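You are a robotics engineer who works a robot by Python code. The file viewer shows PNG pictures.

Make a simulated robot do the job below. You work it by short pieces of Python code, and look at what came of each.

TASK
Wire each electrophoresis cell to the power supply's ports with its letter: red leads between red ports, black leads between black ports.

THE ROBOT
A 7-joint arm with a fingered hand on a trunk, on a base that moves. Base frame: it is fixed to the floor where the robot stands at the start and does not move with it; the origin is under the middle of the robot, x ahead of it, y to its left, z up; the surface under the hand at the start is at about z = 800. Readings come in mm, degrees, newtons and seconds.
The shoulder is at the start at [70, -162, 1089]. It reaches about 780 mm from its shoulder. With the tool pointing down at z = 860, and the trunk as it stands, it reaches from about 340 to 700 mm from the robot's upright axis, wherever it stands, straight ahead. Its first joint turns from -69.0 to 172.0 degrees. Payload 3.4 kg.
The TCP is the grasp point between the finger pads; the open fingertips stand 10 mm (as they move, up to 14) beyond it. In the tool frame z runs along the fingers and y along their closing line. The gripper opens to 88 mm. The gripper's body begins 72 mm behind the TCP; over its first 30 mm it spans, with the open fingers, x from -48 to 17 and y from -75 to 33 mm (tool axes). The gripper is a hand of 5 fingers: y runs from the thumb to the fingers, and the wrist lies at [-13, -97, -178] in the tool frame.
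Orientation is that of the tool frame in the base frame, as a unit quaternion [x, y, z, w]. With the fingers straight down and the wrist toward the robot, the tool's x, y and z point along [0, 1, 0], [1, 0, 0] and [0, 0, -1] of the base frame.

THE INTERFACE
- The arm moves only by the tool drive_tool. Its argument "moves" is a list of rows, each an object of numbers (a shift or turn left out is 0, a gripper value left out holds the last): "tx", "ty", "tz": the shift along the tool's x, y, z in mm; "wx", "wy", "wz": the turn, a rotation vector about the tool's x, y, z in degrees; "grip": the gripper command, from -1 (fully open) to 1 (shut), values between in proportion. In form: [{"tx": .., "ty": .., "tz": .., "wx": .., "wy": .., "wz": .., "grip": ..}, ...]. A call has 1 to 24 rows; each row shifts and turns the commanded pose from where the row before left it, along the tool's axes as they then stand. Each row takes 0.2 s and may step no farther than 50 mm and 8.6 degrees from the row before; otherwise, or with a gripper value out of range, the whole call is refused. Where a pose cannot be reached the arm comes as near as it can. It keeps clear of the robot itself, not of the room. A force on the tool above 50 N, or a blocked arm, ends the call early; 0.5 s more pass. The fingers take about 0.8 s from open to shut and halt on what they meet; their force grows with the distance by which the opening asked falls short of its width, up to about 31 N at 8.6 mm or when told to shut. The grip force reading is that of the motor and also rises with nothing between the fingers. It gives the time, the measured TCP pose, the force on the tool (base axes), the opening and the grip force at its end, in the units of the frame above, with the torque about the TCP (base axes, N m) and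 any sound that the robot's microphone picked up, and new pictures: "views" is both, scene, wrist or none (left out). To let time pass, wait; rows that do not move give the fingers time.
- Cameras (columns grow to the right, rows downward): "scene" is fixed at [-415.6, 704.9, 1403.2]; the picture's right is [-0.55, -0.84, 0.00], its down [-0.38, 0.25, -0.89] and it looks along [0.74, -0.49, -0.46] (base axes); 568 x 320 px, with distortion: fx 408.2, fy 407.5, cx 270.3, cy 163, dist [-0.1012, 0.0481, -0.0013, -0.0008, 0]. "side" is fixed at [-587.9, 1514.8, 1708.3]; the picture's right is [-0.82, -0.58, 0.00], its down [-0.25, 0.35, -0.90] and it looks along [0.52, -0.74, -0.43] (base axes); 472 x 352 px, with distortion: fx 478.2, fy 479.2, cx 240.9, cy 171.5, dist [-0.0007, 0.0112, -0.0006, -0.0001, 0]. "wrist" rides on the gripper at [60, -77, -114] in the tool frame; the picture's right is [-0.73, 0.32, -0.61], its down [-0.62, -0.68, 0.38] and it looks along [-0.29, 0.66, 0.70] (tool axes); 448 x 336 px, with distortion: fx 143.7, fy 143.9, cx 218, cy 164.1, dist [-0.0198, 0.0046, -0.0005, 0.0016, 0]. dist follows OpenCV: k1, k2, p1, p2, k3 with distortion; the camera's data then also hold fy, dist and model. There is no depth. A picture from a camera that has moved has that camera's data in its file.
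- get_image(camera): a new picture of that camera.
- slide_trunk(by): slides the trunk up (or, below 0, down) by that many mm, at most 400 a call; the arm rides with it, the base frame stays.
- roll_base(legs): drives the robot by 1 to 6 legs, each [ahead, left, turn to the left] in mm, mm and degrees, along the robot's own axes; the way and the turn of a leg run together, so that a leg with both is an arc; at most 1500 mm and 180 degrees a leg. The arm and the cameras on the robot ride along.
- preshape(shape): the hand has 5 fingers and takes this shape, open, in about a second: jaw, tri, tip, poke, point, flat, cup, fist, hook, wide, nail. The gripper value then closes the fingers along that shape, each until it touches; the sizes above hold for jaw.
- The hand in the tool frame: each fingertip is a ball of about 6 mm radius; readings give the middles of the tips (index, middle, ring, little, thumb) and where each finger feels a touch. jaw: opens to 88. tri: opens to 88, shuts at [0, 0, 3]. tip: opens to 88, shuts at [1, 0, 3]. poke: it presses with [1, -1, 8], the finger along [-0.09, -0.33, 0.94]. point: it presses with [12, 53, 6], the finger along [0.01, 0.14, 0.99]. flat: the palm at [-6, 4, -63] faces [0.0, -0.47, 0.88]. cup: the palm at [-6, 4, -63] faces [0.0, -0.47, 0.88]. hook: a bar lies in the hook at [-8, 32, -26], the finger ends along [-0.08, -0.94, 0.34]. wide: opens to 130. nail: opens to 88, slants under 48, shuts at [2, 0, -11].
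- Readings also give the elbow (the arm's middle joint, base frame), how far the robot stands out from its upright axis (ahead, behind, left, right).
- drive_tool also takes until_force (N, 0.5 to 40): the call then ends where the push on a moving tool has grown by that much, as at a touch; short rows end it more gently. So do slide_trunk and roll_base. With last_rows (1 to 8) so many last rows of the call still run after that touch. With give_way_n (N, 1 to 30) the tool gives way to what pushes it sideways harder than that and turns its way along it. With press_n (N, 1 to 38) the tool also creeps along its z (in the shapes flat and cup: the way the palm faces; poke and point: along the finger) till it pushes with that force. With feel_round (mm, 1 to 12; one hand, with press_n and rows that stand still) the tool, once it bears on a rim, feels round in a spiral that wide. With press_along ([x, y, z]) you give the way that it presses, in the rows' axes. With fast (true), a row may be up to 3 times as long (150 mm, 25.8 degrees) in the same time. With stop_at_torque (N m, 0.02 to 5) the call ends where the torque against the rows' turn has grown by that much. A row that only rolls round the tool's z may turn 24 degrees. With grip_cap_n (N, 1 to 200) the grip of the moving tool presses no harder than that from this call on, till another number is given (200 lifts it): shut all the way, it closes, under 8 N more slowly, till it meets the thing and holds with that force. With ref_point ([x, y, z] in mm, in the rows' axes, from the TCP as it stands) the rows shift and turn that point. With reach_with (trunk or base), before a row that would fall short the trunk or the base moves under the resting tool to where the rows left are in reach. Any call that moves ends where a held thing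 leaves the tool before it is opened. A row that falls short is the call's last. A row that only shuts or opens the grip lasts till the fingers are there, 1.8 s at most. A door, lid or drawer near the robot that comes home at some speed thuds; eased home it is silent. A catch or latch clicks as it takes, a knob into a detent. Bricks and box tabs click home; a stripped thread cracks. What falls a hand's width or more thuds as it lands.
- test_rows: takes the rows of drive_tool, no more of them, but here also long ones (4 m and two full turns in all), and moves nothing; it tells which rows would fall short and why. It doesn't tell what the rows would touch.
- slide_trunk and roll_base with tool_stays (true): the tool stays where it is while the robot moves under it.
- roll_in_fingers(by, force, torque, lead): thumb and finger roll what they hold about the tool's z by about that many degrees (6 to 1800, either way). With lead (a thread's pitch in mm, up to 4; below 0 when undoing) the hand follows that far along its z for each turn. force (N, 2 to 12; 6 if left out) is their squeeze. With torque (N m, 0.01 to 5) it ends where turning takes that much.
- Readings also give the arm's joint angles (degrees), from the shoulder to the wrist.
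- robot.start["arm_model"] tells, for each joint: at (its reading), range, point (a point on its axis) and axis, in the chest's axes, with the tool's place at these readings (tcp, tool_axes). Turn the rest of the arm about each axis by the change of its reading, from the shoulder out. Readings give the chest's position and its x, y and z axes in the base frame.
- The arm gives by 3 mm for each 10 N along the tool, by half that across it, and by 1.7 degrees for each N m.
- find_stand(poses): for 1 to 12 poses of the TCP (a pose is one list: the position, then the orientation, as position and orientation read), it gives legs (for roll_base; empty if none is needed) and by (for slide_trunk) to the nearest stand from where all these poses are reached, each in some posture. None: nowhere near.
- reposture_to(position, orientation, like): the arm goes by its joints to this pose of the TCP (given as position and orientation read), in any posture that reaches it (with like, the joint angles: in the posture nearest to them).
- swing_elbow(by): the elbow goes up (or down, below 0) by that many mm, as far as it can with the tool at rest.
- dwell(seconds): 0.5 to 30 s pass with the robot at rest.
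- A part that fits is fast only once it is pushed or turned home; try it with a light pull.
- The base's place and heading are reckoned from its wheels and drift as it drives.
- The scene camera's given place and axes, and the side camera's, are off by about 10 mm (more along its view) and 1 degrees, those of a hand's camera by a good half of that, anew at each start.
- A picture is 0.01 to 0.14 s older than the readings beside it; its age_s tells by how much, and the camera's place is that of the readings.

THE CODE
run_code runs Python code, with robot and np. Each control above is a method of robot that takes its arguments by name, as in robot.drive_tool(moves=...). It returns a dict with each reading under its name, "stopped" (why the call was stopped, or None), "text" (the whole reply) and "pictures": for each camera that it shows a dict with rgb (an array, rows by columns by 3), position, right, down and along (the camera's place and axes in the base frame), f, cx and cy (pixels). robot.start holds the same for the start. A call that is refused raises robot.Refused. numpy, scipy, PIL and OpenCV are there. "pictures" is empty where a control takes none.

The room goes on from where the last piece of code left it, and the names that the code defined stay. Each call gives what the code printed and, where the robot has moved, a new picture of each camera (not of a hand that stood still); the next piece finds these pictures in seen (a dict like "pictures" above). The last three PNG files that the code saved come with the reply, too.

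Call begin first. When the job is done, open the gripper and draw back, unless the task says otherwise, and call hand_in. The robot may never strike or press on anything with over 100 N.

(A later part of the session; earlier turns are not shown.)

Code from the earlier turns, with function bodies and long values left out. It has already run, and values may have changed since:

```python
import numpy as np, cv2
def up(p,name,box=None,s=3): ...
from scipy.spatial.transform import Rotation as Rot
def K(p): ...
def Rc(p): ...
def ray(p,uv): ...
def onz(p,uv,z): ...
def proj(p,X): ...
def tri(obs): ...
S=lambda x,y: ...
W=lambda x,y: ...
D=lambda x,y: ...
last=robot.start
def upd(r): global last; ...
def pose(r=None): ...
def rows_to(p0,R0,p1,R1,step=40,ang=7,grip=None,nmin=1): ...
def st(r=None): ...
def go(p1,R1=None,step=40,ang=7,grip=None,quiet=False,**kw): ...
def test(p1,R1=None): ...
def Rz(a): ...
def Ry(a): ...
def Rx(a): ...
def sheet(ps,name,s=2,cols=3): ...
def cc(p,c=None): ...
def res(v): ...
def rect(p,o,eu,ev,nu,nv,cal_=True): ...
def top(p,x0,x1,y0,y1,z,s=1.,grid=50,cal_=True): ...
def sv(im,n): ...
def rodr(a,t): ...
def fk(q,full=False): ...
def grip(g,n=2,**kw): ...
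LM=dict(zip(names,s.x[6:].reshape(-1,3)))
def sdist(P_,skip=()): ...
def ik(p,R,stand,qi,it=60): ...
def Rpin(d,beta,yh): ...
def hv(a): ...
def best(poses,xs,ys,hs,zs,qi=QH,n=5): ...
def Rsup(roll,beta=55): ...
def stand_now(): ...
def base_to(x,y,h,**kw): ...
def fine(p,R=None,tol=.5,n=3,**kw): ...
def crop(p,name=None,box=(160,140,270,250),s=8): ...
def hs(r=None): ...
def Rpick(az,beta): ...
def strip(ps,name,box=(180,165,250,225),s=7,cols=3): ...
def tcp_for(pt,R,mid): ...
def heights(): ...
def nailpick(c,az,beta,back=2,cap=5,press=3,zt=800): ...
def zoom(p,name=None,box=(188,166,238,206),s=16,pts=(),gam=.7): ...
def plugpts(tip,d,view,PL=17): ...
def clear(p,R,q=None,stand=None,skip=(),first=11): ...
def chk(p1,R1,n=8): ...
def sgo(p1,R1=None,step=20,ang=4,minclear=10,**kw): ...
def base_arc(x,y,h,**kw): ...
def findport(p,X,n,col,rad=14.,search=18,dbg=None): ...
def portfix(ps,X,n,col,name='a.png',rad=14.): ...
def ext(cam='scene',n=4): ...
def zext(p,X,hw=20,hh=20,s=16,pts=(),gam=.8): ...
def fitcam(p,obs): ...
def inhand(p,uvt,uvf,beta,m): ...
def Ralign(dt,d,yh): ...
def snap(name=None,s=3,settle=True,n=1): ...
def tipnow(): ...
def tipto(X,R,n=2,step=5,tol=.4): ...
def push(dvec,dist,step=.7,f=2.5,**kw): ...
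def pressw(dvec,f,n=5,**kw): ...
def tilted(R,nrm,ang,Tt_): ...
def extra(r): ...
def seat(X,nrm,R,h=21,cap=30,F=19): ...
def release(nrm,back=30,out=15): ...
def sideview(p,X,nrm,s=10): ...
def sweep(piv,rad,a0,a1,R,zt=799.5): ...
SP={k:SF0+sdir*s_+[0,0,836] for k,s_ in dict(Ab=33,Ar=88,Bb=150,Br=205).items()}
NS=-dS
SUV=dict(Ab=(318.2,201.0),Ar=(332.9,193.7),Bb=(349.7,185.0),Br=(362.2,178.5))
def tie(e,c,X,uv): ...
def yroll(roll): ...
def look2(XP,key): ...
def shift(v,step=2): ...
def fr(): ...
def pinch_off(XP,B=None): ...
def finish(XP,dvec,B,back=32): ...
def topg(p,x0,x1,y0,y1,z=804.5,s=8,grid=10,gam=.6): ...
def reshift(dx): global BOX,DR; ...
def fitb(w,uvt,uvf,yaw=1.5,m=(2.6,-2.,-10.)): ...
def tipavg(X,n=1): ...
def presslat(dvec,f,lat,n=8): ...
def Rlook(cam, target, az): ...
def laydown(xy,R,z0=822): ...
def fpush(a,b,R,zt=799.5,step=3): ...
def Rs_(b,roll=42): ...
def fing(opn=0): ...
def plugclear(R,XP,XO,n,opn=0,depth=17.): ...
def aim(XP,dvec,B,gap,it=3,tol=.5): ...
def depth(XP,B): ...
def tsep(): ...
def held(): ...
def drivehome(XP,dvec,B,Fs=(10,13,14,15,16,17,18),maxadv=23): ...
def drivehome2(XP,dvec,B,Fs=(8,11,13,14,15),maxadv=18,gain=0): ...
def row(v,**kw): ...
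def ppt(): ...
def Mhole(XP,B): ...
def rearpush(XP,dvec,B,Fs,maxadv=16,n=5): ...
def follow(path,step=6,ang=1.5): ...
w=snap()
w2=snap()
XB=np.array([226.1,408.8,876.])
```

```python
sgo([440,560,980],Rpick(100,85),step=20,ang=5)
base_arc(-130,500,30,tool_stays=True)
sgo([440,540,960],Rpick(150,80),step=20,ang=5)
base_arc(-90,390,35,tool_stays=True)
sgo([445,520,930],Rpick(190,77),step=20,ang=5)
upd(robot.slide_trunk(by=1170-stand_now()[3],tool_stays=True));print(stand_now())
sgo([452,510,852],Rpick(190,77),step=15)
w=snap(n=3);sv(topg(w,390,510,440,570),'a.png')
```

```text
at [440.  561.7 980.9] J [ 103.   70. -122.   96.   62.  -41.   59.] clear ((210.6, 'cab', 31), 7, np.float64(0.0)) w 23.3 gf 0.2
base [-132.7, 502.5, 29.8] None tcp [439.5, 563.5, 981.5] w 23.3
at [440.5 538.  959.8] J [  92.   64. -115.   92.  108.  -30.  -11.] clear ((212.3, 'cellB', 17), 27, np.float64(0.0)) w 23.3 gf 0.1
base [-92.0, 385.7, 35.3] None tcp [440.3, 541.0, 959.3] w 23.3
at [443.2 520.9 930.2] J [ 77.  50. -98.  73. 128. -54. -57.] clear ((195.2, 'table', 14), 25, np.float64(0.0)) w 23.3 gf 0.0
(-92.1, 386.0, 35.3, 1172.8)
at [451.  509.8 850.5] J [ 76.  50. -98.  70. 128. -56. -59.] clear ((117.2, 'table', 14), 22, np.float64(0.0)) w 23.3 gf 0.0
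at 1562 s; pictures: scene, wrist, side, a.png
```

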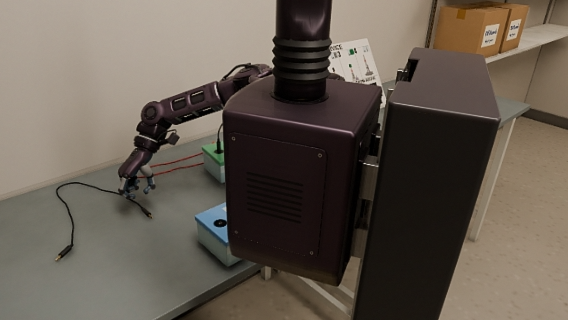

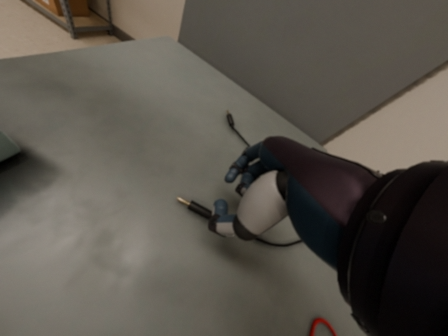

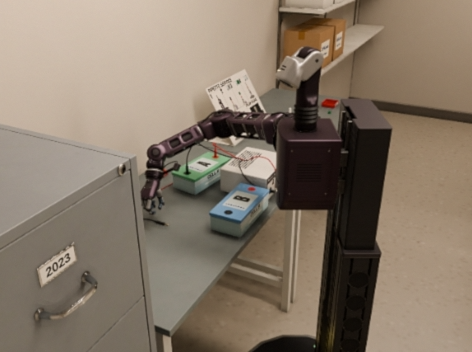

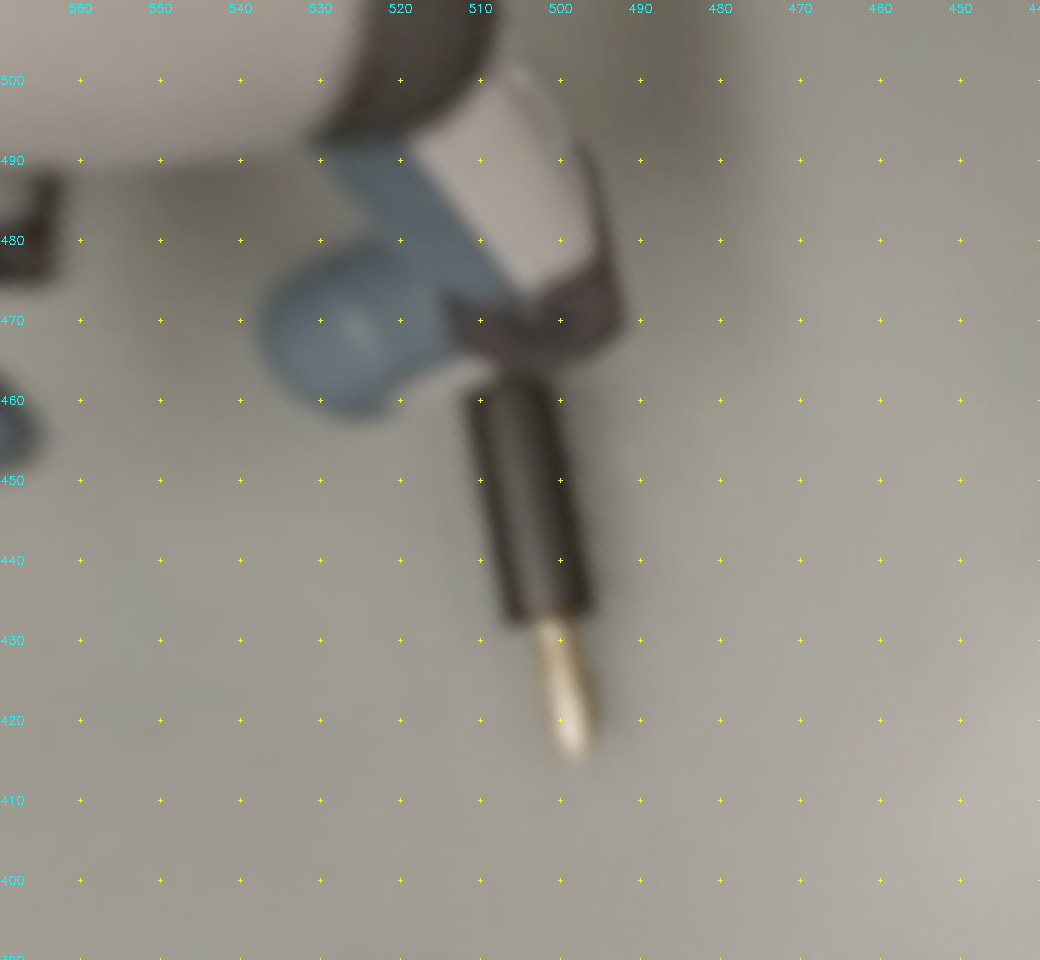

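```python
nailpick((447,503.3),190.3,77,back=2,zt=799.5)
assert held()
grip(1,3,grip_cap_n=16);shift([0,0,20],4);hs();shift([0,0,40],6);hs()
w=snap(n=3);zoom(w,'a.png',box=(178,160,248,215),s=14)
```

```text
approach err [ 1.  -0.1  1.3]
pos [450.8 505.8 795.6] F [0.8 0.2 0.6] w 22.6 gf 0.0 J [ 70.  47. -98.  63. 132. -53. -67.] stop stopped in row 15: the force on the tool changed by as much as was asked; the commanded pose now lies on the row's line, as far along as the tool got
   err 9.2 mm 0.5 deg
  w 22.0 gf 0.1 tips [[2.0, 16.5, -10.7], [-6.9, -2.6, -39.2], [2.2, -16.7, -11.7]] touch [[-2.1, 12.6, -5.2], None, None, None, [-1.9, -14.4, -4.3]] F [0.45, 0.03, 2.29] pos [450.5, 504.7, 794.8] 
[805.7, 831.4, 834.3, 838.8, 806.7]
  w 8.1 gf 4.7 tips [[2.0, 8.5, -11.2], [-7.4, -3.1, -46.7], [2.0, -11.7, -12.0]] touch [[1.0, 5.9, -9.0], None, None, None, [1.8, -8.3, -12.0]] F [-0.01, 0.08, 2.68] pos [449.4, 505.7, 793.8] 
[805.2, 837.6, 840.3, 842.5, 805.9]
  w 8.1 gf 5.0 tips [[2.0, 8.5, -11.2], [-6.7, -1.6, -47.6], [2.0, -11.7, -12.0]] touch [[1.3, 6.7, -9.2], None, None, None, [2.3, -7.8, -10.6]] F [-0.59, 0.91, 4.3] pos [449.4, 505.7, 793.9] 
  w 6.5 gf 7.3 tips [[3.7, 7.0, -11.1], [-7.4, -1.4, -49.8], [1.6, -11.7, -12.3]] touch [[3.1, 3.7, -10.3], None, None, None, [1.6, -8.6, -11.5]] F [0.8, -0.1, 0.2] pos [449.2, 505.6, 813.4] 
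  w 6.5 gf 7.2 tips [[3.7, 7.0, -11.1], [-7.4, -1.4, -49.8], [1.6, -11.7, -12.3]] touch [[3.9, 4.4, -10.9], None, None, None, [1.8, -8.2, -12.0]] F [0.4, -0.2, -0.1] pos [448.3, 506.4, 853.2]
at 1576 s; pictures: scene, wrist, side, a.png
```

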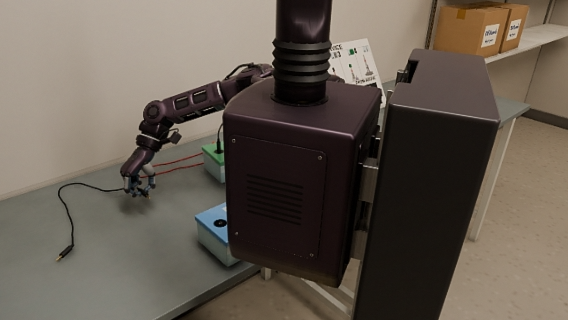

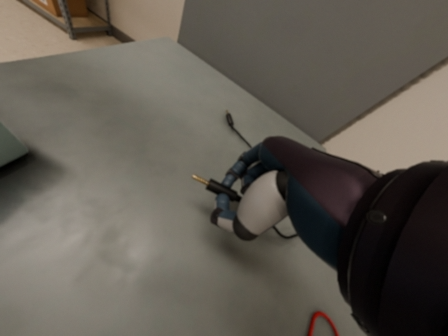

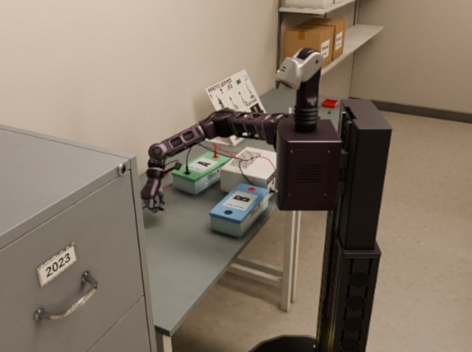

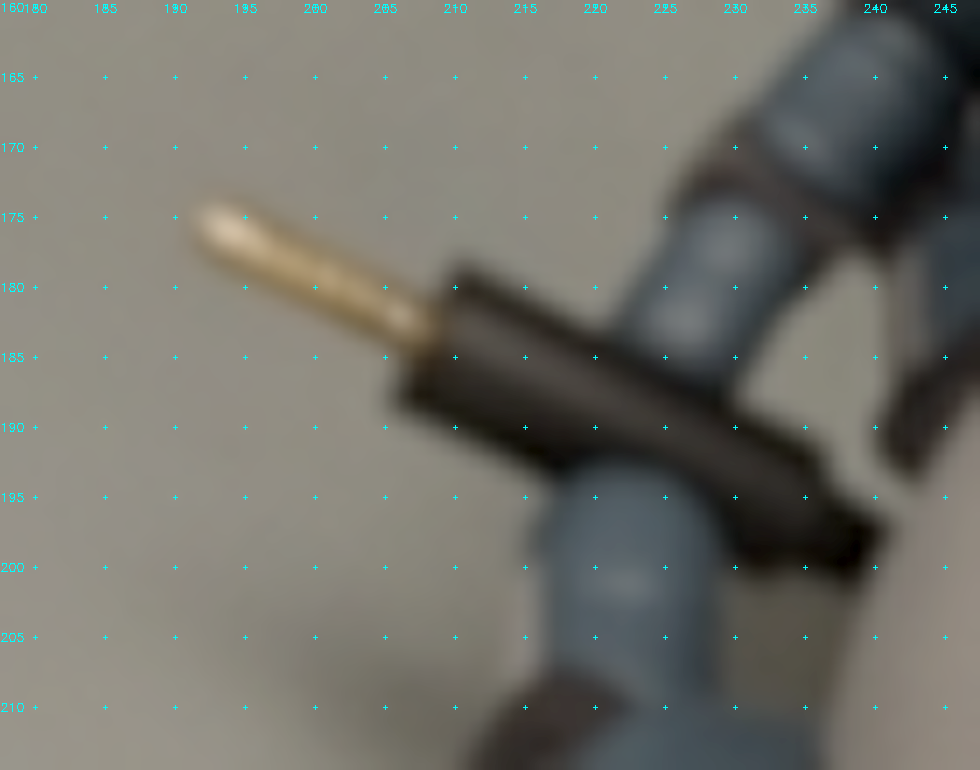

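```python
grip(1,3,grip_cap_n=16);hs()
print(fitb(w,(191.3,174.7),(208.2,183.3)))
qn=np.array(last['joint angles'])
RB=Rpin([0,0,-1],78,hv(85))
seq=[((430,500,960),Rpick(175,77),(-90,386,35,1173)),((400,490,980),Rpick(175,77),(-250,420,15,1173)),((330,460,980),Rpin(hv(175)+[0,0,-1],77,hv(85)),(-350,440,10,1173)),((236,409,950),RB,(-500,470,0,1150)),((236,409,890),RB,(-500,470,0,1150)),((236,409,890),RB,(-470,440,0,1170))]
for p_,R_,s_ in seq:
    qn,e_,m=ik(p_,R_,s_,qn);print(p_,s_,round(e_,1),round(m),qn.round(),clear(np.array(p_,float),R_,qn,s_))
```

```text
w 6.5 gf 7.2 tips [[3.7, 7.0, -11.1], [-7.4, -1.4, -49.8], [1.6, -11.7, -12.3]] touch [[3.3, 4.5, -9.7], None, None, None, [1.8, -7.5, -11.7]] F [-0.03, 0.09, 0.01] pos [448.3, 506.0, 853.5] 
beta 69.0 [37.5 -1.6  3.7] {'yaw': 1.4, 'pin': 18.6, 'front': 18.9, 'off': -0.6}
(array([37.5, -1.6,  3.7]), array([0.9, 0. , 0.4]), np.float64(69.0))
(430, 500, 960) (-90, 386, 35, 1173) 0.0 30 [  91.   63. -100.   95.  118.  -51.  -26.] (188.0, 'cellB', 30)
(400, 490, 980) (-250, 420, 15, 1173) 30.1 0 [ 88.   6. -96.   3. 137. -81. -71.] (220.2, 'cellB', 14)
(330, 460, 980) (-350, 440, 10, 1173) 1522.4 0 [ 170.  -23.  -48.    2.  164.  -81. -172.] (150.9, 'cellB', 17)
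(236, 409, 950) (-500, 470, 0, 1150) 1448.1 0 [ 170.   11.  -16.    2.  133.  -81. -172.] (65.6, 'cellB', 17)
(236, 409, 890) (-500, 470, 0, 1150) 1529.9 0 [ 170.  -22.   -7.    2.  141.  -81. -172.] (22.8, 'cellB', 14)
(236, 409, 890) (-470, 440, 0, 1170) 1692.9 0 [ 170.   -7.   15.    2.  161.  -81. -172.] (22.8, 'cellB', 14)
at 1577 s; pictures: scene, wrist, side
```

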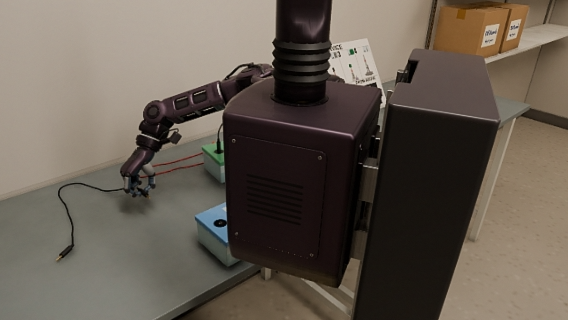

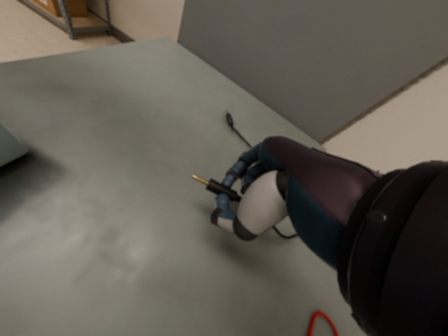

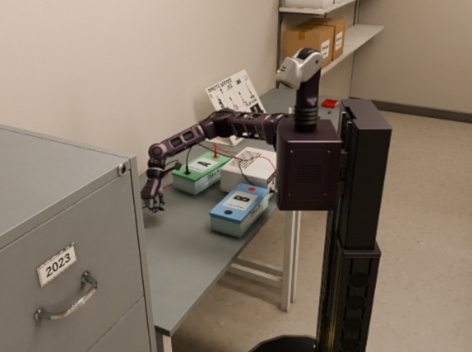

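```python
R=pose()[1]
laydown((447,503),Rpick(186,77))
sgo([452,508,850],Rpick(186,77),step=15)
w=snap(n=3);sv(topg(w,390,510,440,570,z=805.5),'a.png')
```

```text
at [448.2 503.6 810.7] J [ 72.  50. -99.  69. 130. -50. -60.] clear ((76.5, 'table', 14), 25, np.float64(0.0)) w 6.5 gf 7.3
  w 6.2 gf 7.2 tips [[3.7, 7.0, -11.1], [-7.4, -1.4, -49.8], [2.8, -11.9, -11.9]] touch [[2.2, 3.9, -9.8], None, None, None, [2.2, -8.0, -11.4]] F [-0.8, 0.3, -0.4] pos [448.7, 503.4, 796.2] 
[807.8, 843.0, 844.6, 847.5, 808.5]
at [449.9 507.7 851.4] J [ 76.  53. -97.  74. 127. -52. -54.] clear ((100.7, 'table', 14), 27, np.float64(0.0)) w 22.2 gf 0.2
at 1588 s; pictures: scene, wrist, side, a.png
```

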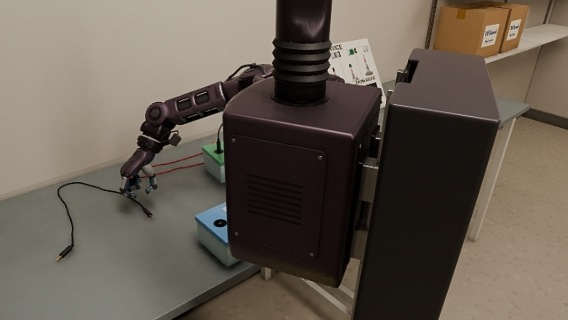

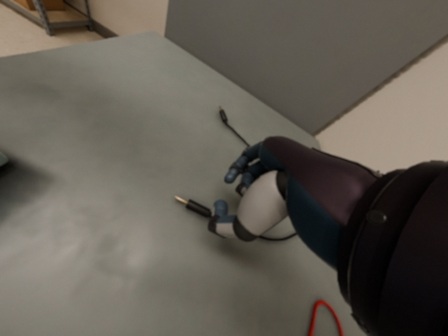

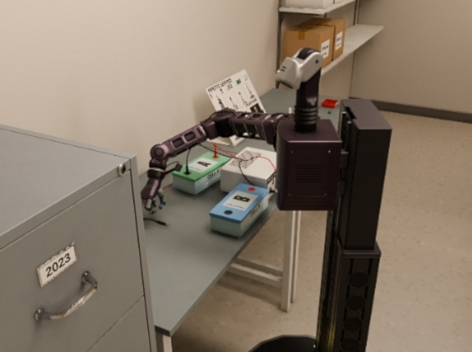

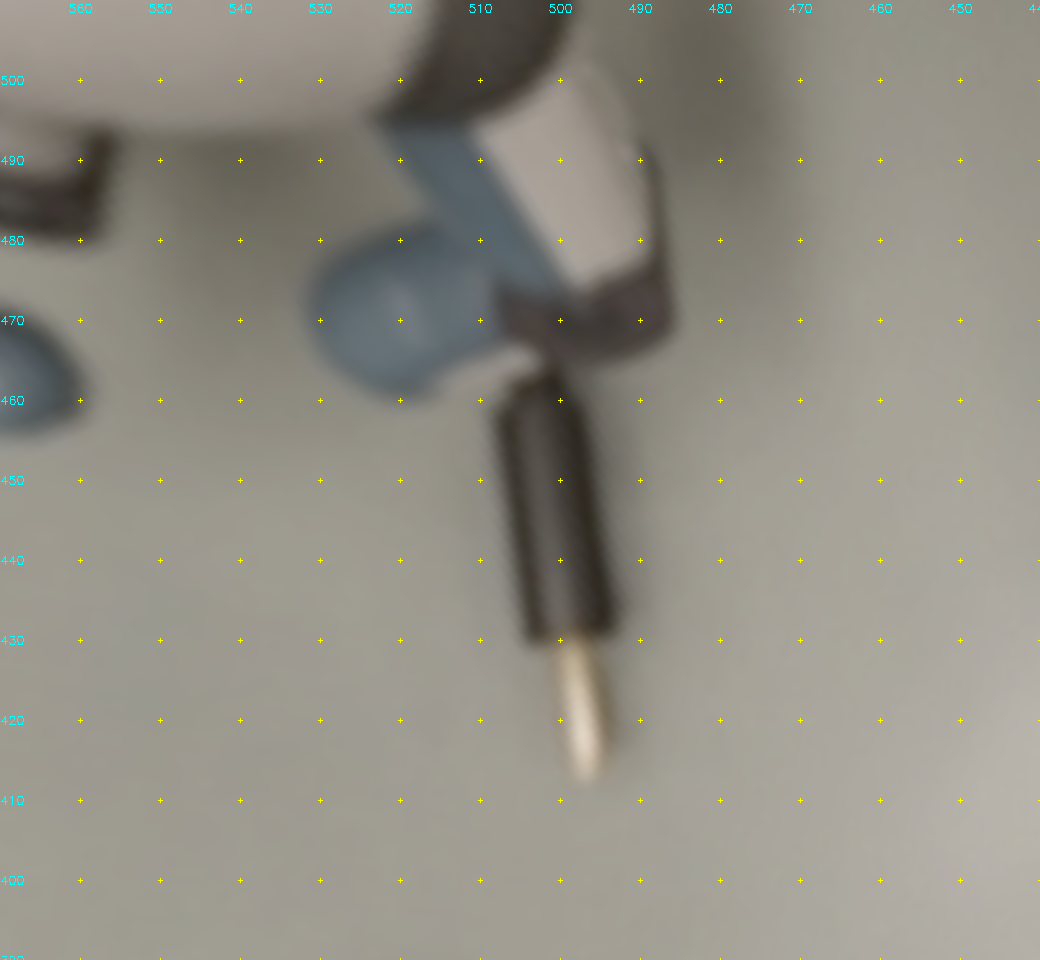

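```python
nailpick((445.4,500.6),188,80,back=2,zt=799.5)
assert held()
shift([0,0,3],1);hs()
for c_ in (8,12,16): grip(1,3,grip_cap_n=c_);hs()
shift([0,0,20],4);hs();shift([0,0,40],6);hs()
w=snap(n=3);zoom(w,'a.png',box=(178,160,248,215),s=14)
```

```text
pos [449.8 503.1 818.7] F [ 0.2 -0.9 -0.2] w 22.2 gf 0.1 J [ 71.  52. -96.  72. 126. -50. -60.] stop None
   err 3.1 mm 0.4 deg
approach err [-0.7 -0.3  0.9]
pos [448.1 504.  795.5] F [ 0.3 -0.1  1.7] w 22.0 gf 0.1 J [ 69.  50. -97.  70. 127. -47. -63.] stop stopped in row 17: the force on the tool changed by as much as was asked; the commanded pose now lies on the row's line, as far along as the tool got
   err 8.9 mm 0.4 deg
  w 22.1 gf 0.1 tips [[1.5, 17.2, -10.4], [-7.6, -3.2, -40.4], [1.9, -17.2, -12.5]] touch [None, None, None, None, [-1.8, -13.9, -4.7]] F [0.49, -0.06, 2.51] pos [448.3, 503.5, 795.0] 
[805.5, 833.5, 836.9, 841.7, 807.6]
  w 7.6 gf 4.9 tips [[3.0, 6.8, -11.1], [-7.5, -2.7, -46.8], [1.8, -13.1, -12.2]] touch [[2.7, 3.0, -10.0], None, None, None, [1.2, -8.3, -10.1]] F [0.28, -0.06, 2.5] pos [447.6, 501.9, 793.6] 
[805.1, 838.4, 842.5, 845.4, 805.9]
  w 7.6 gf 5.2 tips [[3.0, 6.8, -11.1], [-7.8, -2.3, -48.2], [1.8, -13.1, -12.2]] touch [[3.1, 3.8, -9.7], None, None, None, [0.6, -8.5, -10.4]] F [-0.15, 0.12, 2.87] pos [447.6, 501.9, 793.6] 
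  w 7.8 gf 2.9 tips [[3.2, 8.3, -11.6], [-7.8, -2.3, -48.2], [1.8, -13.1, -12.2]] touch [[3.0, 4.7, -11.1], None, None, None, [2.3, -8.9, -12.4]] F [-0.1, 0.4, -0.7] pos [446.8, 503.0, 795.0] 
  w 7.1 gf 3.4 tips [[3.6, 8.0, -9.6], [-6.8, -2.2, -45.3], [1.8, -13.1, -12.2]] touch [[3.6, 3.8, -9.9], None, None, None, [2.4, -7.4, -11.9]] F [-0.09, 0.05, -0.18] pos [446.9, 503.0, 795.0] 
  w 6.3 gf 5.8 tips [[3.0, 6.9, -9.9], [-6.6, -2.8, -48.8], [1.8, -13.1, -12.2]] touch [[3.3, 3.2, -10.9], None, None, None, [1.7, -8.1, -12.3]] F [-0.16, -0.12, 0.0] pos [446.9, 503.0, 795.0] 
  w 5.6 gf 7.1 tips [[3.0, 6.9, -9.9], [-7.4, -1.6, -49.3], [1.5, -12.6, -11.0]] touch [[3.8, 4.8, -10.8], None, None, None, [2.5, -8.2, -11.1]] F [0.25, -0.11, -0.03] pos [446.9, 503.0, 795.0] 
  w 5.5 gf 8.1 tips [[3.0, 6.9, -9.9], [-7.4, -1.6, -49.3], [1.5, -12.6, -11.0]] touch [[2.4, 3.8, -10.8], None, None, None, [2.1, -8.1, -11.9]] F [0.3, -0.2, 0.1] pos [446.6, 501.9, 815.9] 
  w 5.5 gf 7.2 tips [[3.0, 6.9, -9.9], [-7.4, -1.6, -49.3], [1.5, -12.6, -11.0]] touch [[3.3, 3.8, -10.2], None, None, None, [2.6, -8.4, -11.3]] F [0.0, -0.9, -0.4] pos [446.7, 502.1, 855.9]
at 1604 s; pictures: scene, wrist, side, a.png
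```

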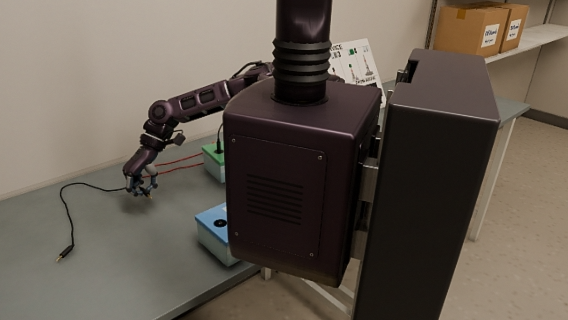

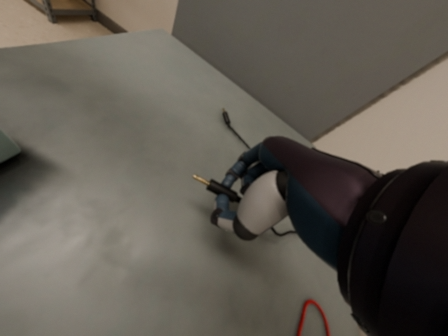

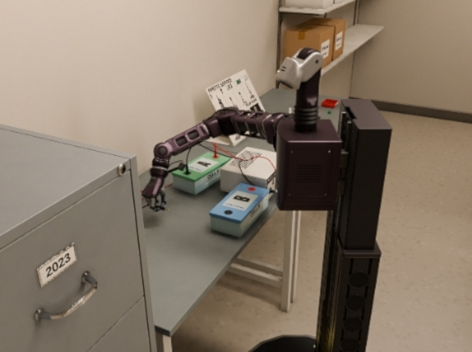

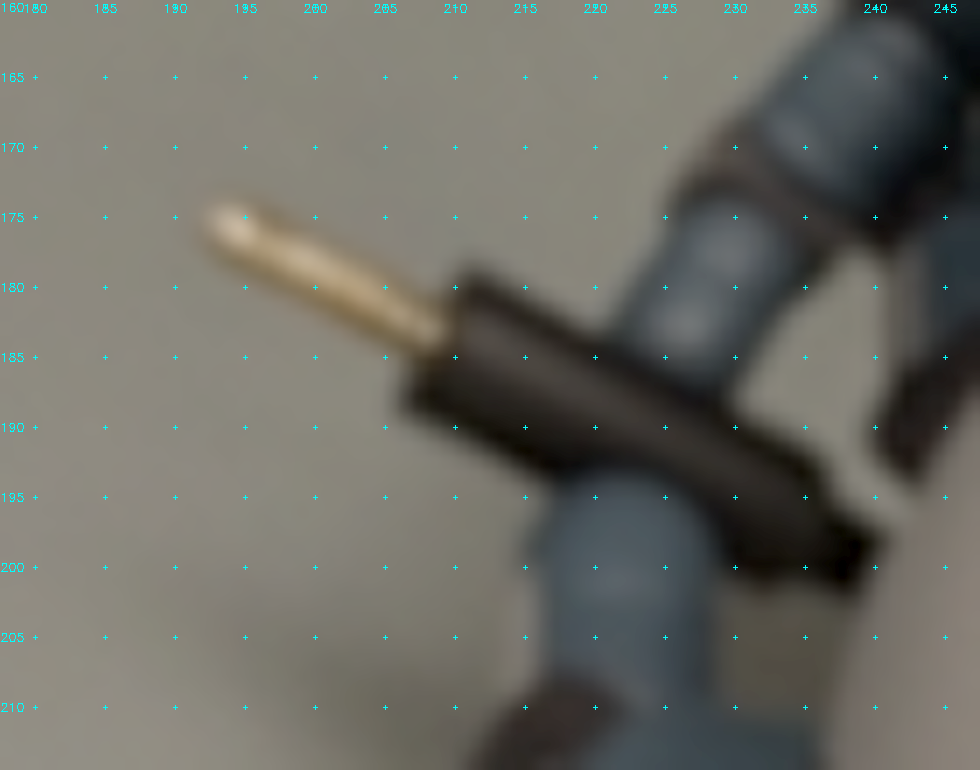

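```python
def simseq(seq,n=8,verbose=True):
    p0,R0_=pose();s0=np.array(stand_now());q=np.array(last['joint angles'],float)
    for p1,R1,s1 in seq:
        p1=np.array(p1,float);s1=np.array(s1,float);rv=Rot.from_matrix(R0_.T@R1).as_rotvec();mm=99;em=0;w_=(999,);dq=0
        for t in np.linspace(0,1,n+1)[1:]:
            p=p0+(p1-p0)*t;R_=R0_@Rot.from_rotvec(rv*t).as_matrix();s_=s0+(s1-s0)*t
            q2,e_,m=ik(p,R_,s_,q,14);dq=max(dq,np.abs(q2-q).max());q=q2;mm=min(mm,m);em=max(em,e_);w_=min(w_,clear(p,R_,q,s_))
        print(p1,s1,'err',round(em,1),'margin',round(mm),'dq',round(dq),q.round(),w_)
        p0,R0_,s0=p1,R1,s1
s0=stand_now();R45=Rpin(hv(170)+[0,0,-1],76,hv(80));RB=Rpin([0,0,-1],76,hv(80))
simseq([((430,500,970),Rpick(170,80),s0),((430,490,980),R45,s0),((430,490,980),R45,(-220,430,15,s0[3])),((430,490,980),RB,(-220,430,15,s0[3])),((430,490,980),RB,(-320,480,0,s0[3])),((250,450,980),RB,(-500,440,0,s0[3])),((236,409,890),RB,(-500,440,0,s0[3]))])
```

```text
[430. 500. 970.] [ -92.1  386.    35.3 1169.2] err 0.0 margin 31 dq 5 [ 93.  66. -99. 100. 109. -49. -15.] (136.9, 'table', 14)
[430. 490. 980.] [ -92.1  386.    35.3 1169.2] err 0.0 margin 15 dq 9 [  96.   69. -104.  129.   44.  -56.   21.] (153.4, 'cellB', 17)
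[430. 490. 980.] [-220.   430.    15.  1169.2] err 0.0 margin 20 dq 8 [  94.   38. -103.   85.   75.  -35.  -19.] (153.4, 'cellB', 17)
[430. 490. 980.] [-220.   430.    15.  1169.2] err 0.0 margin 32 dq 13 [ 73.  41. -94. 102. -11. -49.  14.] (45.4, 'cellB', 17)
[430. 490. 980.] [-320.   480.     0.  1169.2] err 0.0 margin 35 dq 7 [ 76.  15. -92.  59. -10. -16.  13.] (45.4, 'cellB', 17)
[250. 450. 980.] [-500.   440.     0.  1169.2] err 0.0 margin 38 dq 0 [ 75.  15. -91.  59.  -9. -16.  11.] (45.4, 'cellB', 17)
[236. 409. 890.] [-500.   440.     0.  1169.2] err 0.0 margin 39 dq 4 [ 57.  16. -69.  53. -32.  -6.  11.] (24.9, 'cellB', 14)
at 1604 s; pictures: none, as the robot has not moved
```

```python
sgo((430,500,970),Rpick(170,80),step=10,ang=3);assert held()
sgo((430,490,990),R45,step=10,ang=3);assert held()
base_arc(-220,430,15,tool_stays=True);assert held()
sgo((430,490,990),RB,step=10,ang=3);assert held()
base_arc(-300,470,0,tool_stays=True);hs();st()
qn=np.array(last['joint angles'])
for s_ in [(-500,440,0,1170),(-460,440,0,1170),(-440,440,0,1220),(-460,380,0,1200),(-420,400,0,1170),(-460,480,0,1230)]:
    q,e_,m=ik((236,409,900),RB,s_,qn);print(s_,round(e_,1),round(m),q.round())
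w=snap(n=3);zoom(w,'a.png',box=(178,160,248,215),s=14)
```

```text
at [430.  499.4 970.5] J [  94.   65. -101.  100.  109.  -48.  -15.] clear ((136.9, 'table', 14), 31, np.float64(0.0)) w 5.5 gf 7.0
at [430.2 492.2 989.5] J [  99.   68. -106.  130.   45.  -57.   22.] clear ((163.4, 'cellB', 17), 15, np.float64(0.0)) w 5.5 gf 7.3
base [-219.2, 429.5, 14.9] None tcp [429.6, 489.9, 987.7] w 5.5
at [429.2 490.6 990.9] J [ 78.  41. -99. 104. -10. -51.  17.] clear ((55.4, 'cellB', 17), 31, np.float64(0.0)) w 5.6 gf 7.1
base [-297.3, 474.2, -0.1] None tcp [431.4, 489.7, 990.4] w 5.6
  w 5.6 gf 7.3 tips [[3.0, 6.9, -9.9], [-7.4, -1.6, -49.3], [2.2, -11.8, -11.6]] touch [[3.0, 4.1, -10.7], None, None, None, [2.2, -7.7, -10.9]] F [0.9, -0.7, -0.7] pos [431.4, 489.7, 990.4] 
pos [431.4 489.7 990.4] F [ 0.9 -0.7 -0.7] w 5.6 gf 7.3 J [ 79.  18. -97.  68. -10. -23.  17.] stop None
(-500, 440, 0, 1170) 0.0 41 [ 61.  18. -78.  55. -38.  -9.  24.]
(-460, 440, 0, 1170) 0.0 48 [ 62.  25. -85.  72. -31. -20.  22.]
(-440, 440, 0, 1220) 0.0 47 [ 52.  24. -79.  69. -46. -19.  28.]
(-460, 380, 0, 1200) 0.0 37 [ 58.  14. -83.  61. -38. -21.  24.]
(-420, 400, 0, 1170) 0.0 47 [ 61.  24. -89.  82. -26. -32.  18.]
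(-460, 480, 0, 1230) 0.0 45 [ 45.  22. -61.  60. -63.  -5.  33.]
at 1622 s; pictures: scene, wrist, side, a.png
```

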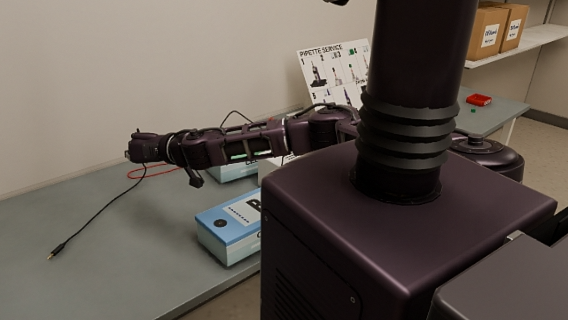

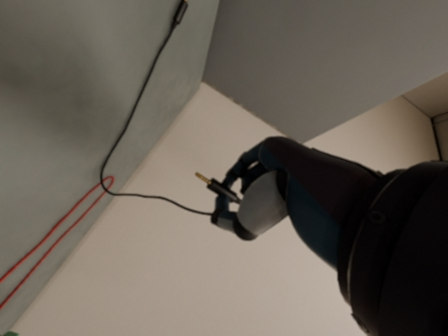

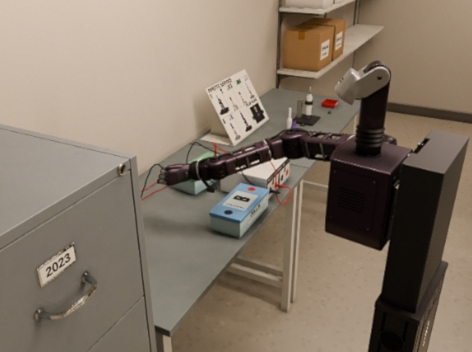

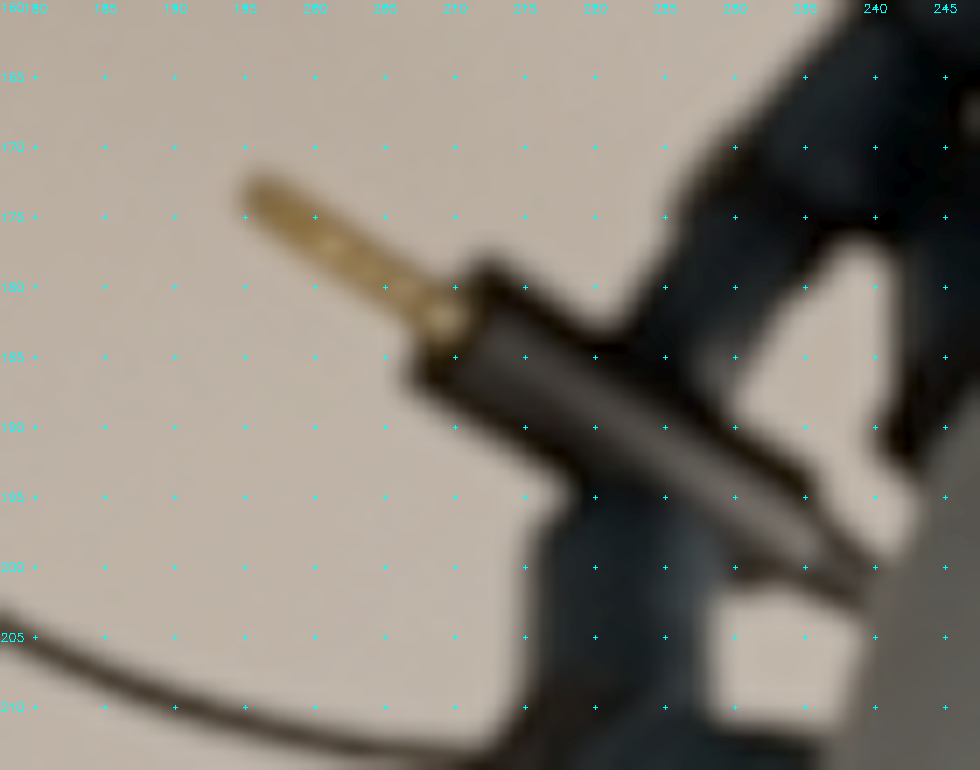

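```python
base_arc(-440,410,0,until_force=5);hs();assert held()
RB=Rpin([0,0,-1],86,hv(80))
sgo((240,410,965),RB,step=8,ang=2);hs()
w1=snap(n=3);up(w1,'b.png',None,3);zoom(w1,'a.png',box=(178,160,248,215),s=14)
e=ext();up(e,'c.png',(170,120,330,280),6)
```

```text
base [-439.1, 402.2, 0.4] None tcp [291.8, 426.1, 991.2] w 5.5
  w 5.5 gf 7.6 tips [[3.0, 6.9, -9.9], [-7.4, -1.6, -49.3], [0.8, -11.4, -12.4]] touch [[1.7, 4.2, -9.4], None, None, None, [1.1, -7.9, -11.1]] F [0.3, 0.5, -0.3] pos [291.8, 426.1, 991.2] 
at [238.1 410.4 964.4] J [ 66.  25. -89.  83. -33. -34.  19.] clear ((53.3, 'cellB', 17), 42, np.float64(0.0)) w 6.2 gf 7.4
  w 6.2 gf 7.4 tips [[3.0, 6.9, -9.9], [-7.4, -1.6, -49.3], [2.1, -11.3, -12.0]] touch [[3.3, 3.9, -10.3], None, None, None, [2.4, -8.2, -11.4]] F [-0.5, -0.3, -0.4] pos [238.1, 410.4, 964.4]
at 1633 s; pictures: scene, wrist, side, b.png, a.png, c.png
```

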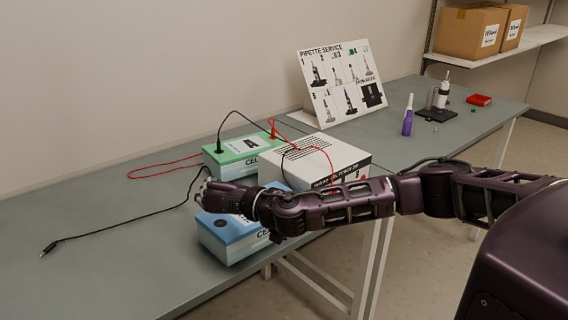

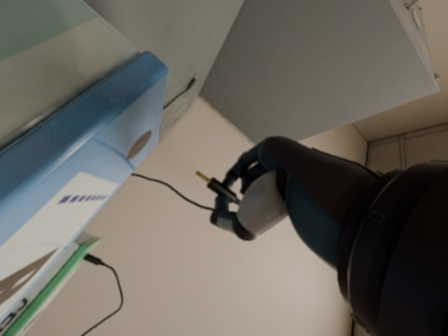

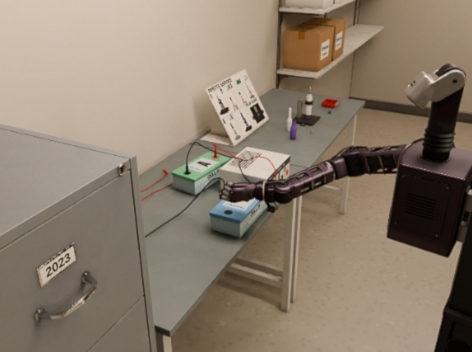

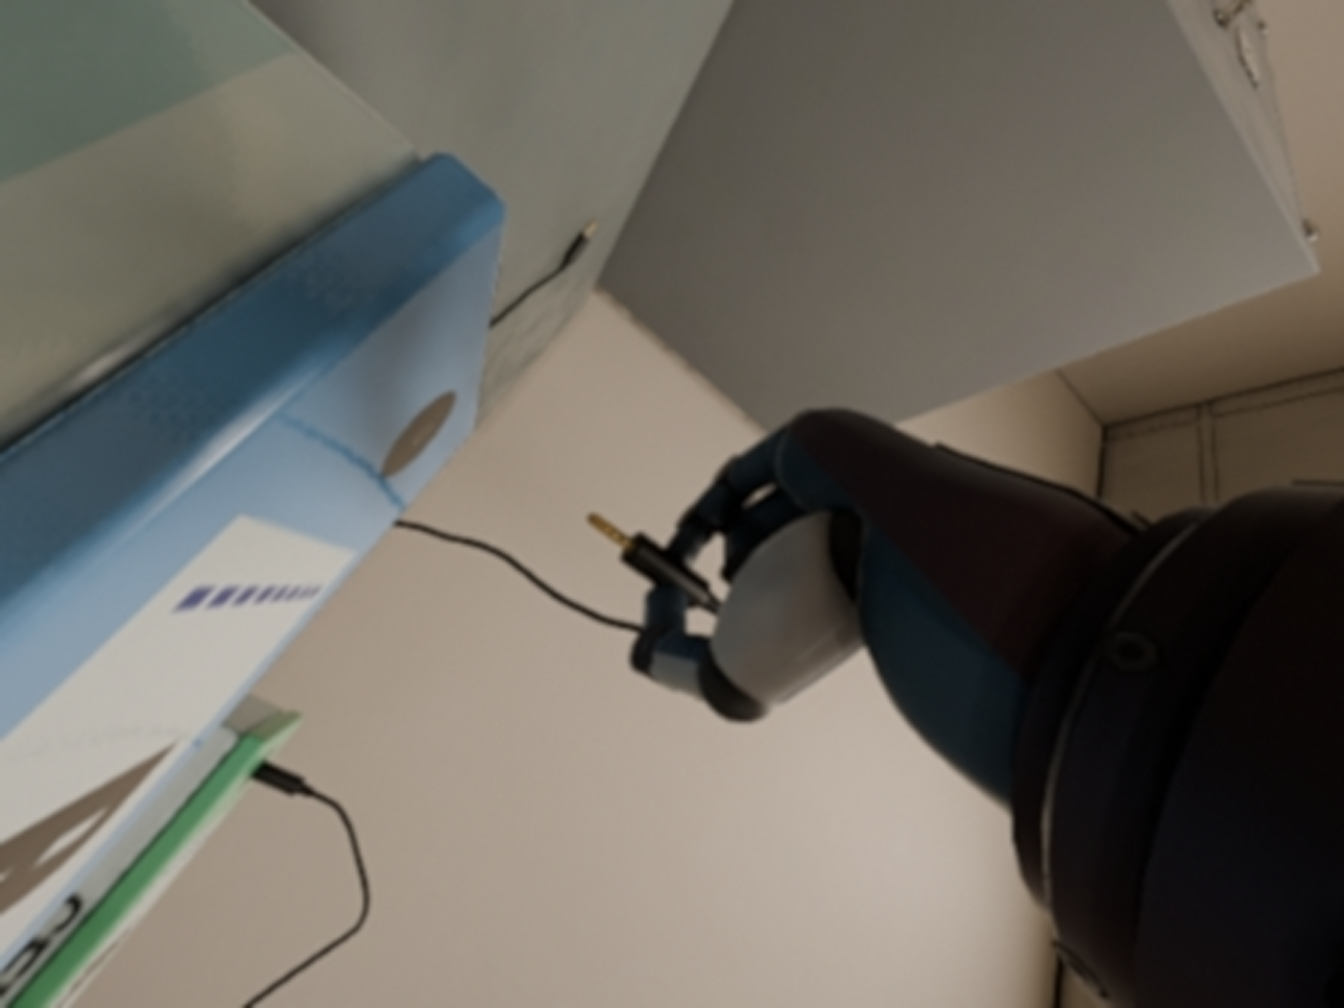

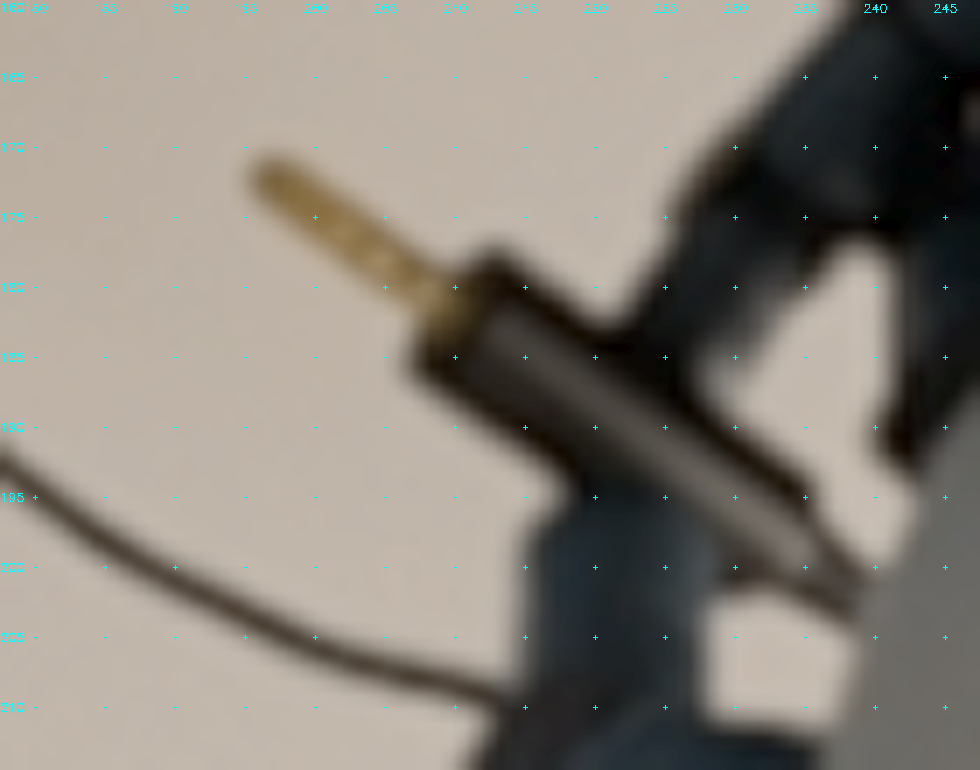

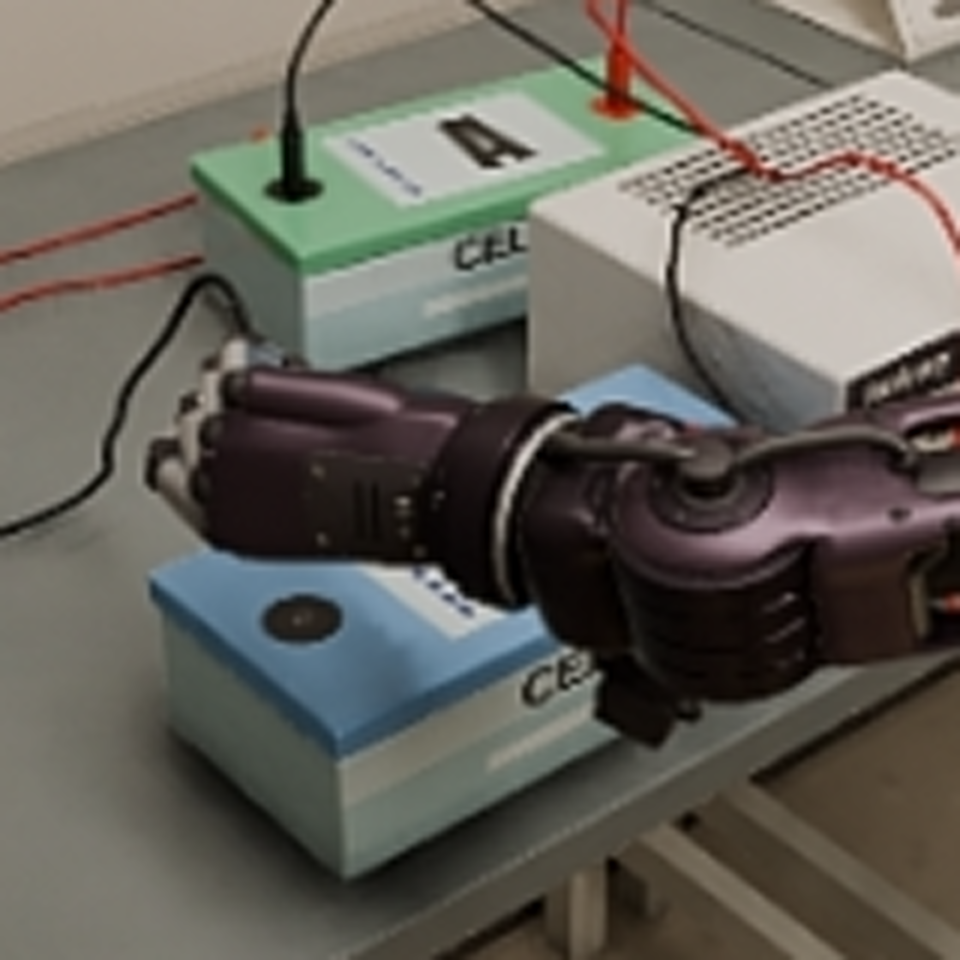

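```python
print(fitb(w1,(195.5,171.0),(209.9,181.5)))
ps=[]
for p_ in [(235,410,1000),(275,440,1010),(280,420,1040)]:
    sgo(p_,RB,step=8);ps.append(snap(n=3))
XBb=portfix(ps,LM['Bb'],[0,0,1],'k')
zoom(ps[-1],'b.png',box=(178,160,248,215),s=14);hs()
```

```text
beta 85.0 [38.3 -2.1 -6.2] {'yaw': 1.4, 'pin': 17.1, 'front': 18.8, 'off': -1.1}
(array([38.3, -2.1, -6.2]), array([1. , 0. , 0.1]), np.float64(85.0))
at [ 235.4  409.6 1000.4] J [ 70.  27. -90.  88. -25. -36.  14.] clear ((61.7, 'cellB', 17), 45, np.float64(0.0)) w 6.2 gf 7.2
at [ 275.2  439.9 1010.7] J [ 73.  18. -90.  74. -24. -30.  16.] clear ((60.7, 'cellB', 17), 41, np.float64(0.0)) w 5.8 gf 7.0
at [ 278.8  421.1 1039.1] J [ 77.  22. -91.  77. -18. -30.  13.] clear ((64.7, 'cellB', 17), 42, np.float64(0.0)) w 5.8 gf 6.9
  on plane [226.4 400.4 875.6] r 14.4 n 90 res 0.06
  on plane [228.7 400.4 875.6] r 14.6 n 42 res 0.04
Traceback (most recent call last):
  File "code198", line 6, in <module>
    XBb=portfix(ps,LM['Bb'],[0,0,1],'k')
  File "code39", line 28, in portfix
    Xc,uv,r_,ne,me=findport(p,X,n,col,rad,dbg=dbg);print('  on plane',Xc,'r %.1f n %d res %.2f'%(r_,ne,me));obs.append((cc(p),uv))
                   ~~~~~~~~^^^^^^^^^^^^^^^^^^^^^^^
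  File "code39", line 20, in findport
    ft=least_squares(lambda v:np.hypot(E[:,0]-v[0],E[:,1]-v[1])-v[2],[*c,r0],loss='cauchy',f_scale=1.5);c=ft.x[:2];r0=ft.x[2]
  File "code39", line 20, in <lambda>
    ft=least_squares(lambda v:np.hypot(E[:,0]-v[0],E[:,1]-v[1])-v[2],[*c,r0],loss='cauchy',f_scale=1.5);c=ft.x[:2];r0=ft.x[2]
                                       ~^^^^^
IndexError: too many indices for array: array is 1-dimensional, but 2 were indexed
at 1640 s; pictures: scene, wrist, side
```

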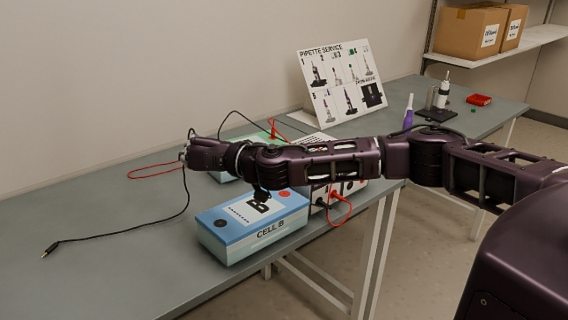

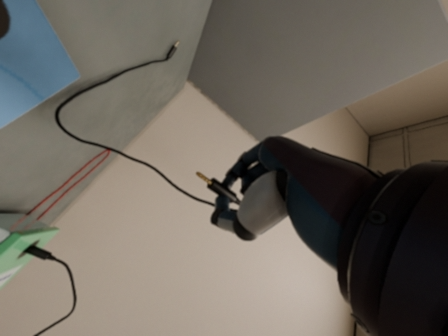

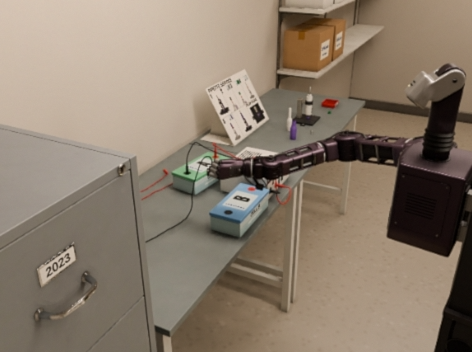

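```python
e3=ext(n=8);w3=ps[-1]
ps=ps[:1]
for p_ in [(205,430,1020),(190,395,1010),(228,400,985)]:
    sgo(p_,RB,step=8);ps.append(snap(n=3))
XBb=portfix(ps,[226.4,400.4,875.6],[0,0,1],'k')
zoom(ps[-1],'b.png',box=(178,160,248,215),s=14);hs()
sv(np.hstack([zoom(e3,None,(170,140,205,180),16),zoom(e3,None,(205,205,240,245),16)]),'c.png')
```

```text
at [ 205.5  429.5 1021.2] J [ 74.  27. -93.  97. -20. -45.  11.] clear ((88.4, 'cellB', 17), 37, np.float64(0.0)) w 5.8 gf 7.7
at [ 190.8  395.5 1008.6] J [ 72.  34. -94. 103. -23. -44.  13.] clear ((115.8, 'cellB', 17), 36, np.float64(0.0)) w 5.8 gf 6.8
at [228.8 398.4 984.4] J [ 70.  29. -92.  90. -29. -37.  18.] clear ((79.1, 'cellB', 17), 38, np.float64(0.0)) w 5.4 gf 7.3
  on plane [226.5 400.5 875.6] r 14.4 n 90 res 0.06
  on plane [230.1 400.4 875.6] r 14.5 n 90 res 0.08
  on plane [231.  401.7 875.6] r 14.2 n 90 res 0.10
  on plane [228.6 401.2 875.6] r 14.3 n 90 res 0.09
  triangulated [225.3 399.7 877.4] [1.  0.8 0.7 0.5]
  w 5.4 gf 7.3 tips [[3.0, 6.9, -9.9], [-7.4, -1.6, -49.3], [2.1, -11.3, -12.0]] touch [[3.0, 4.6, -10.5], None, None, None, [1.7, -7.5, -10.7]] F [0.15, 0.11, -0.43] pos [228.8, 398.5, 984.6]
at 1648 s; pictures: scene, wrist, side, a.png, b.png, c.png
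```

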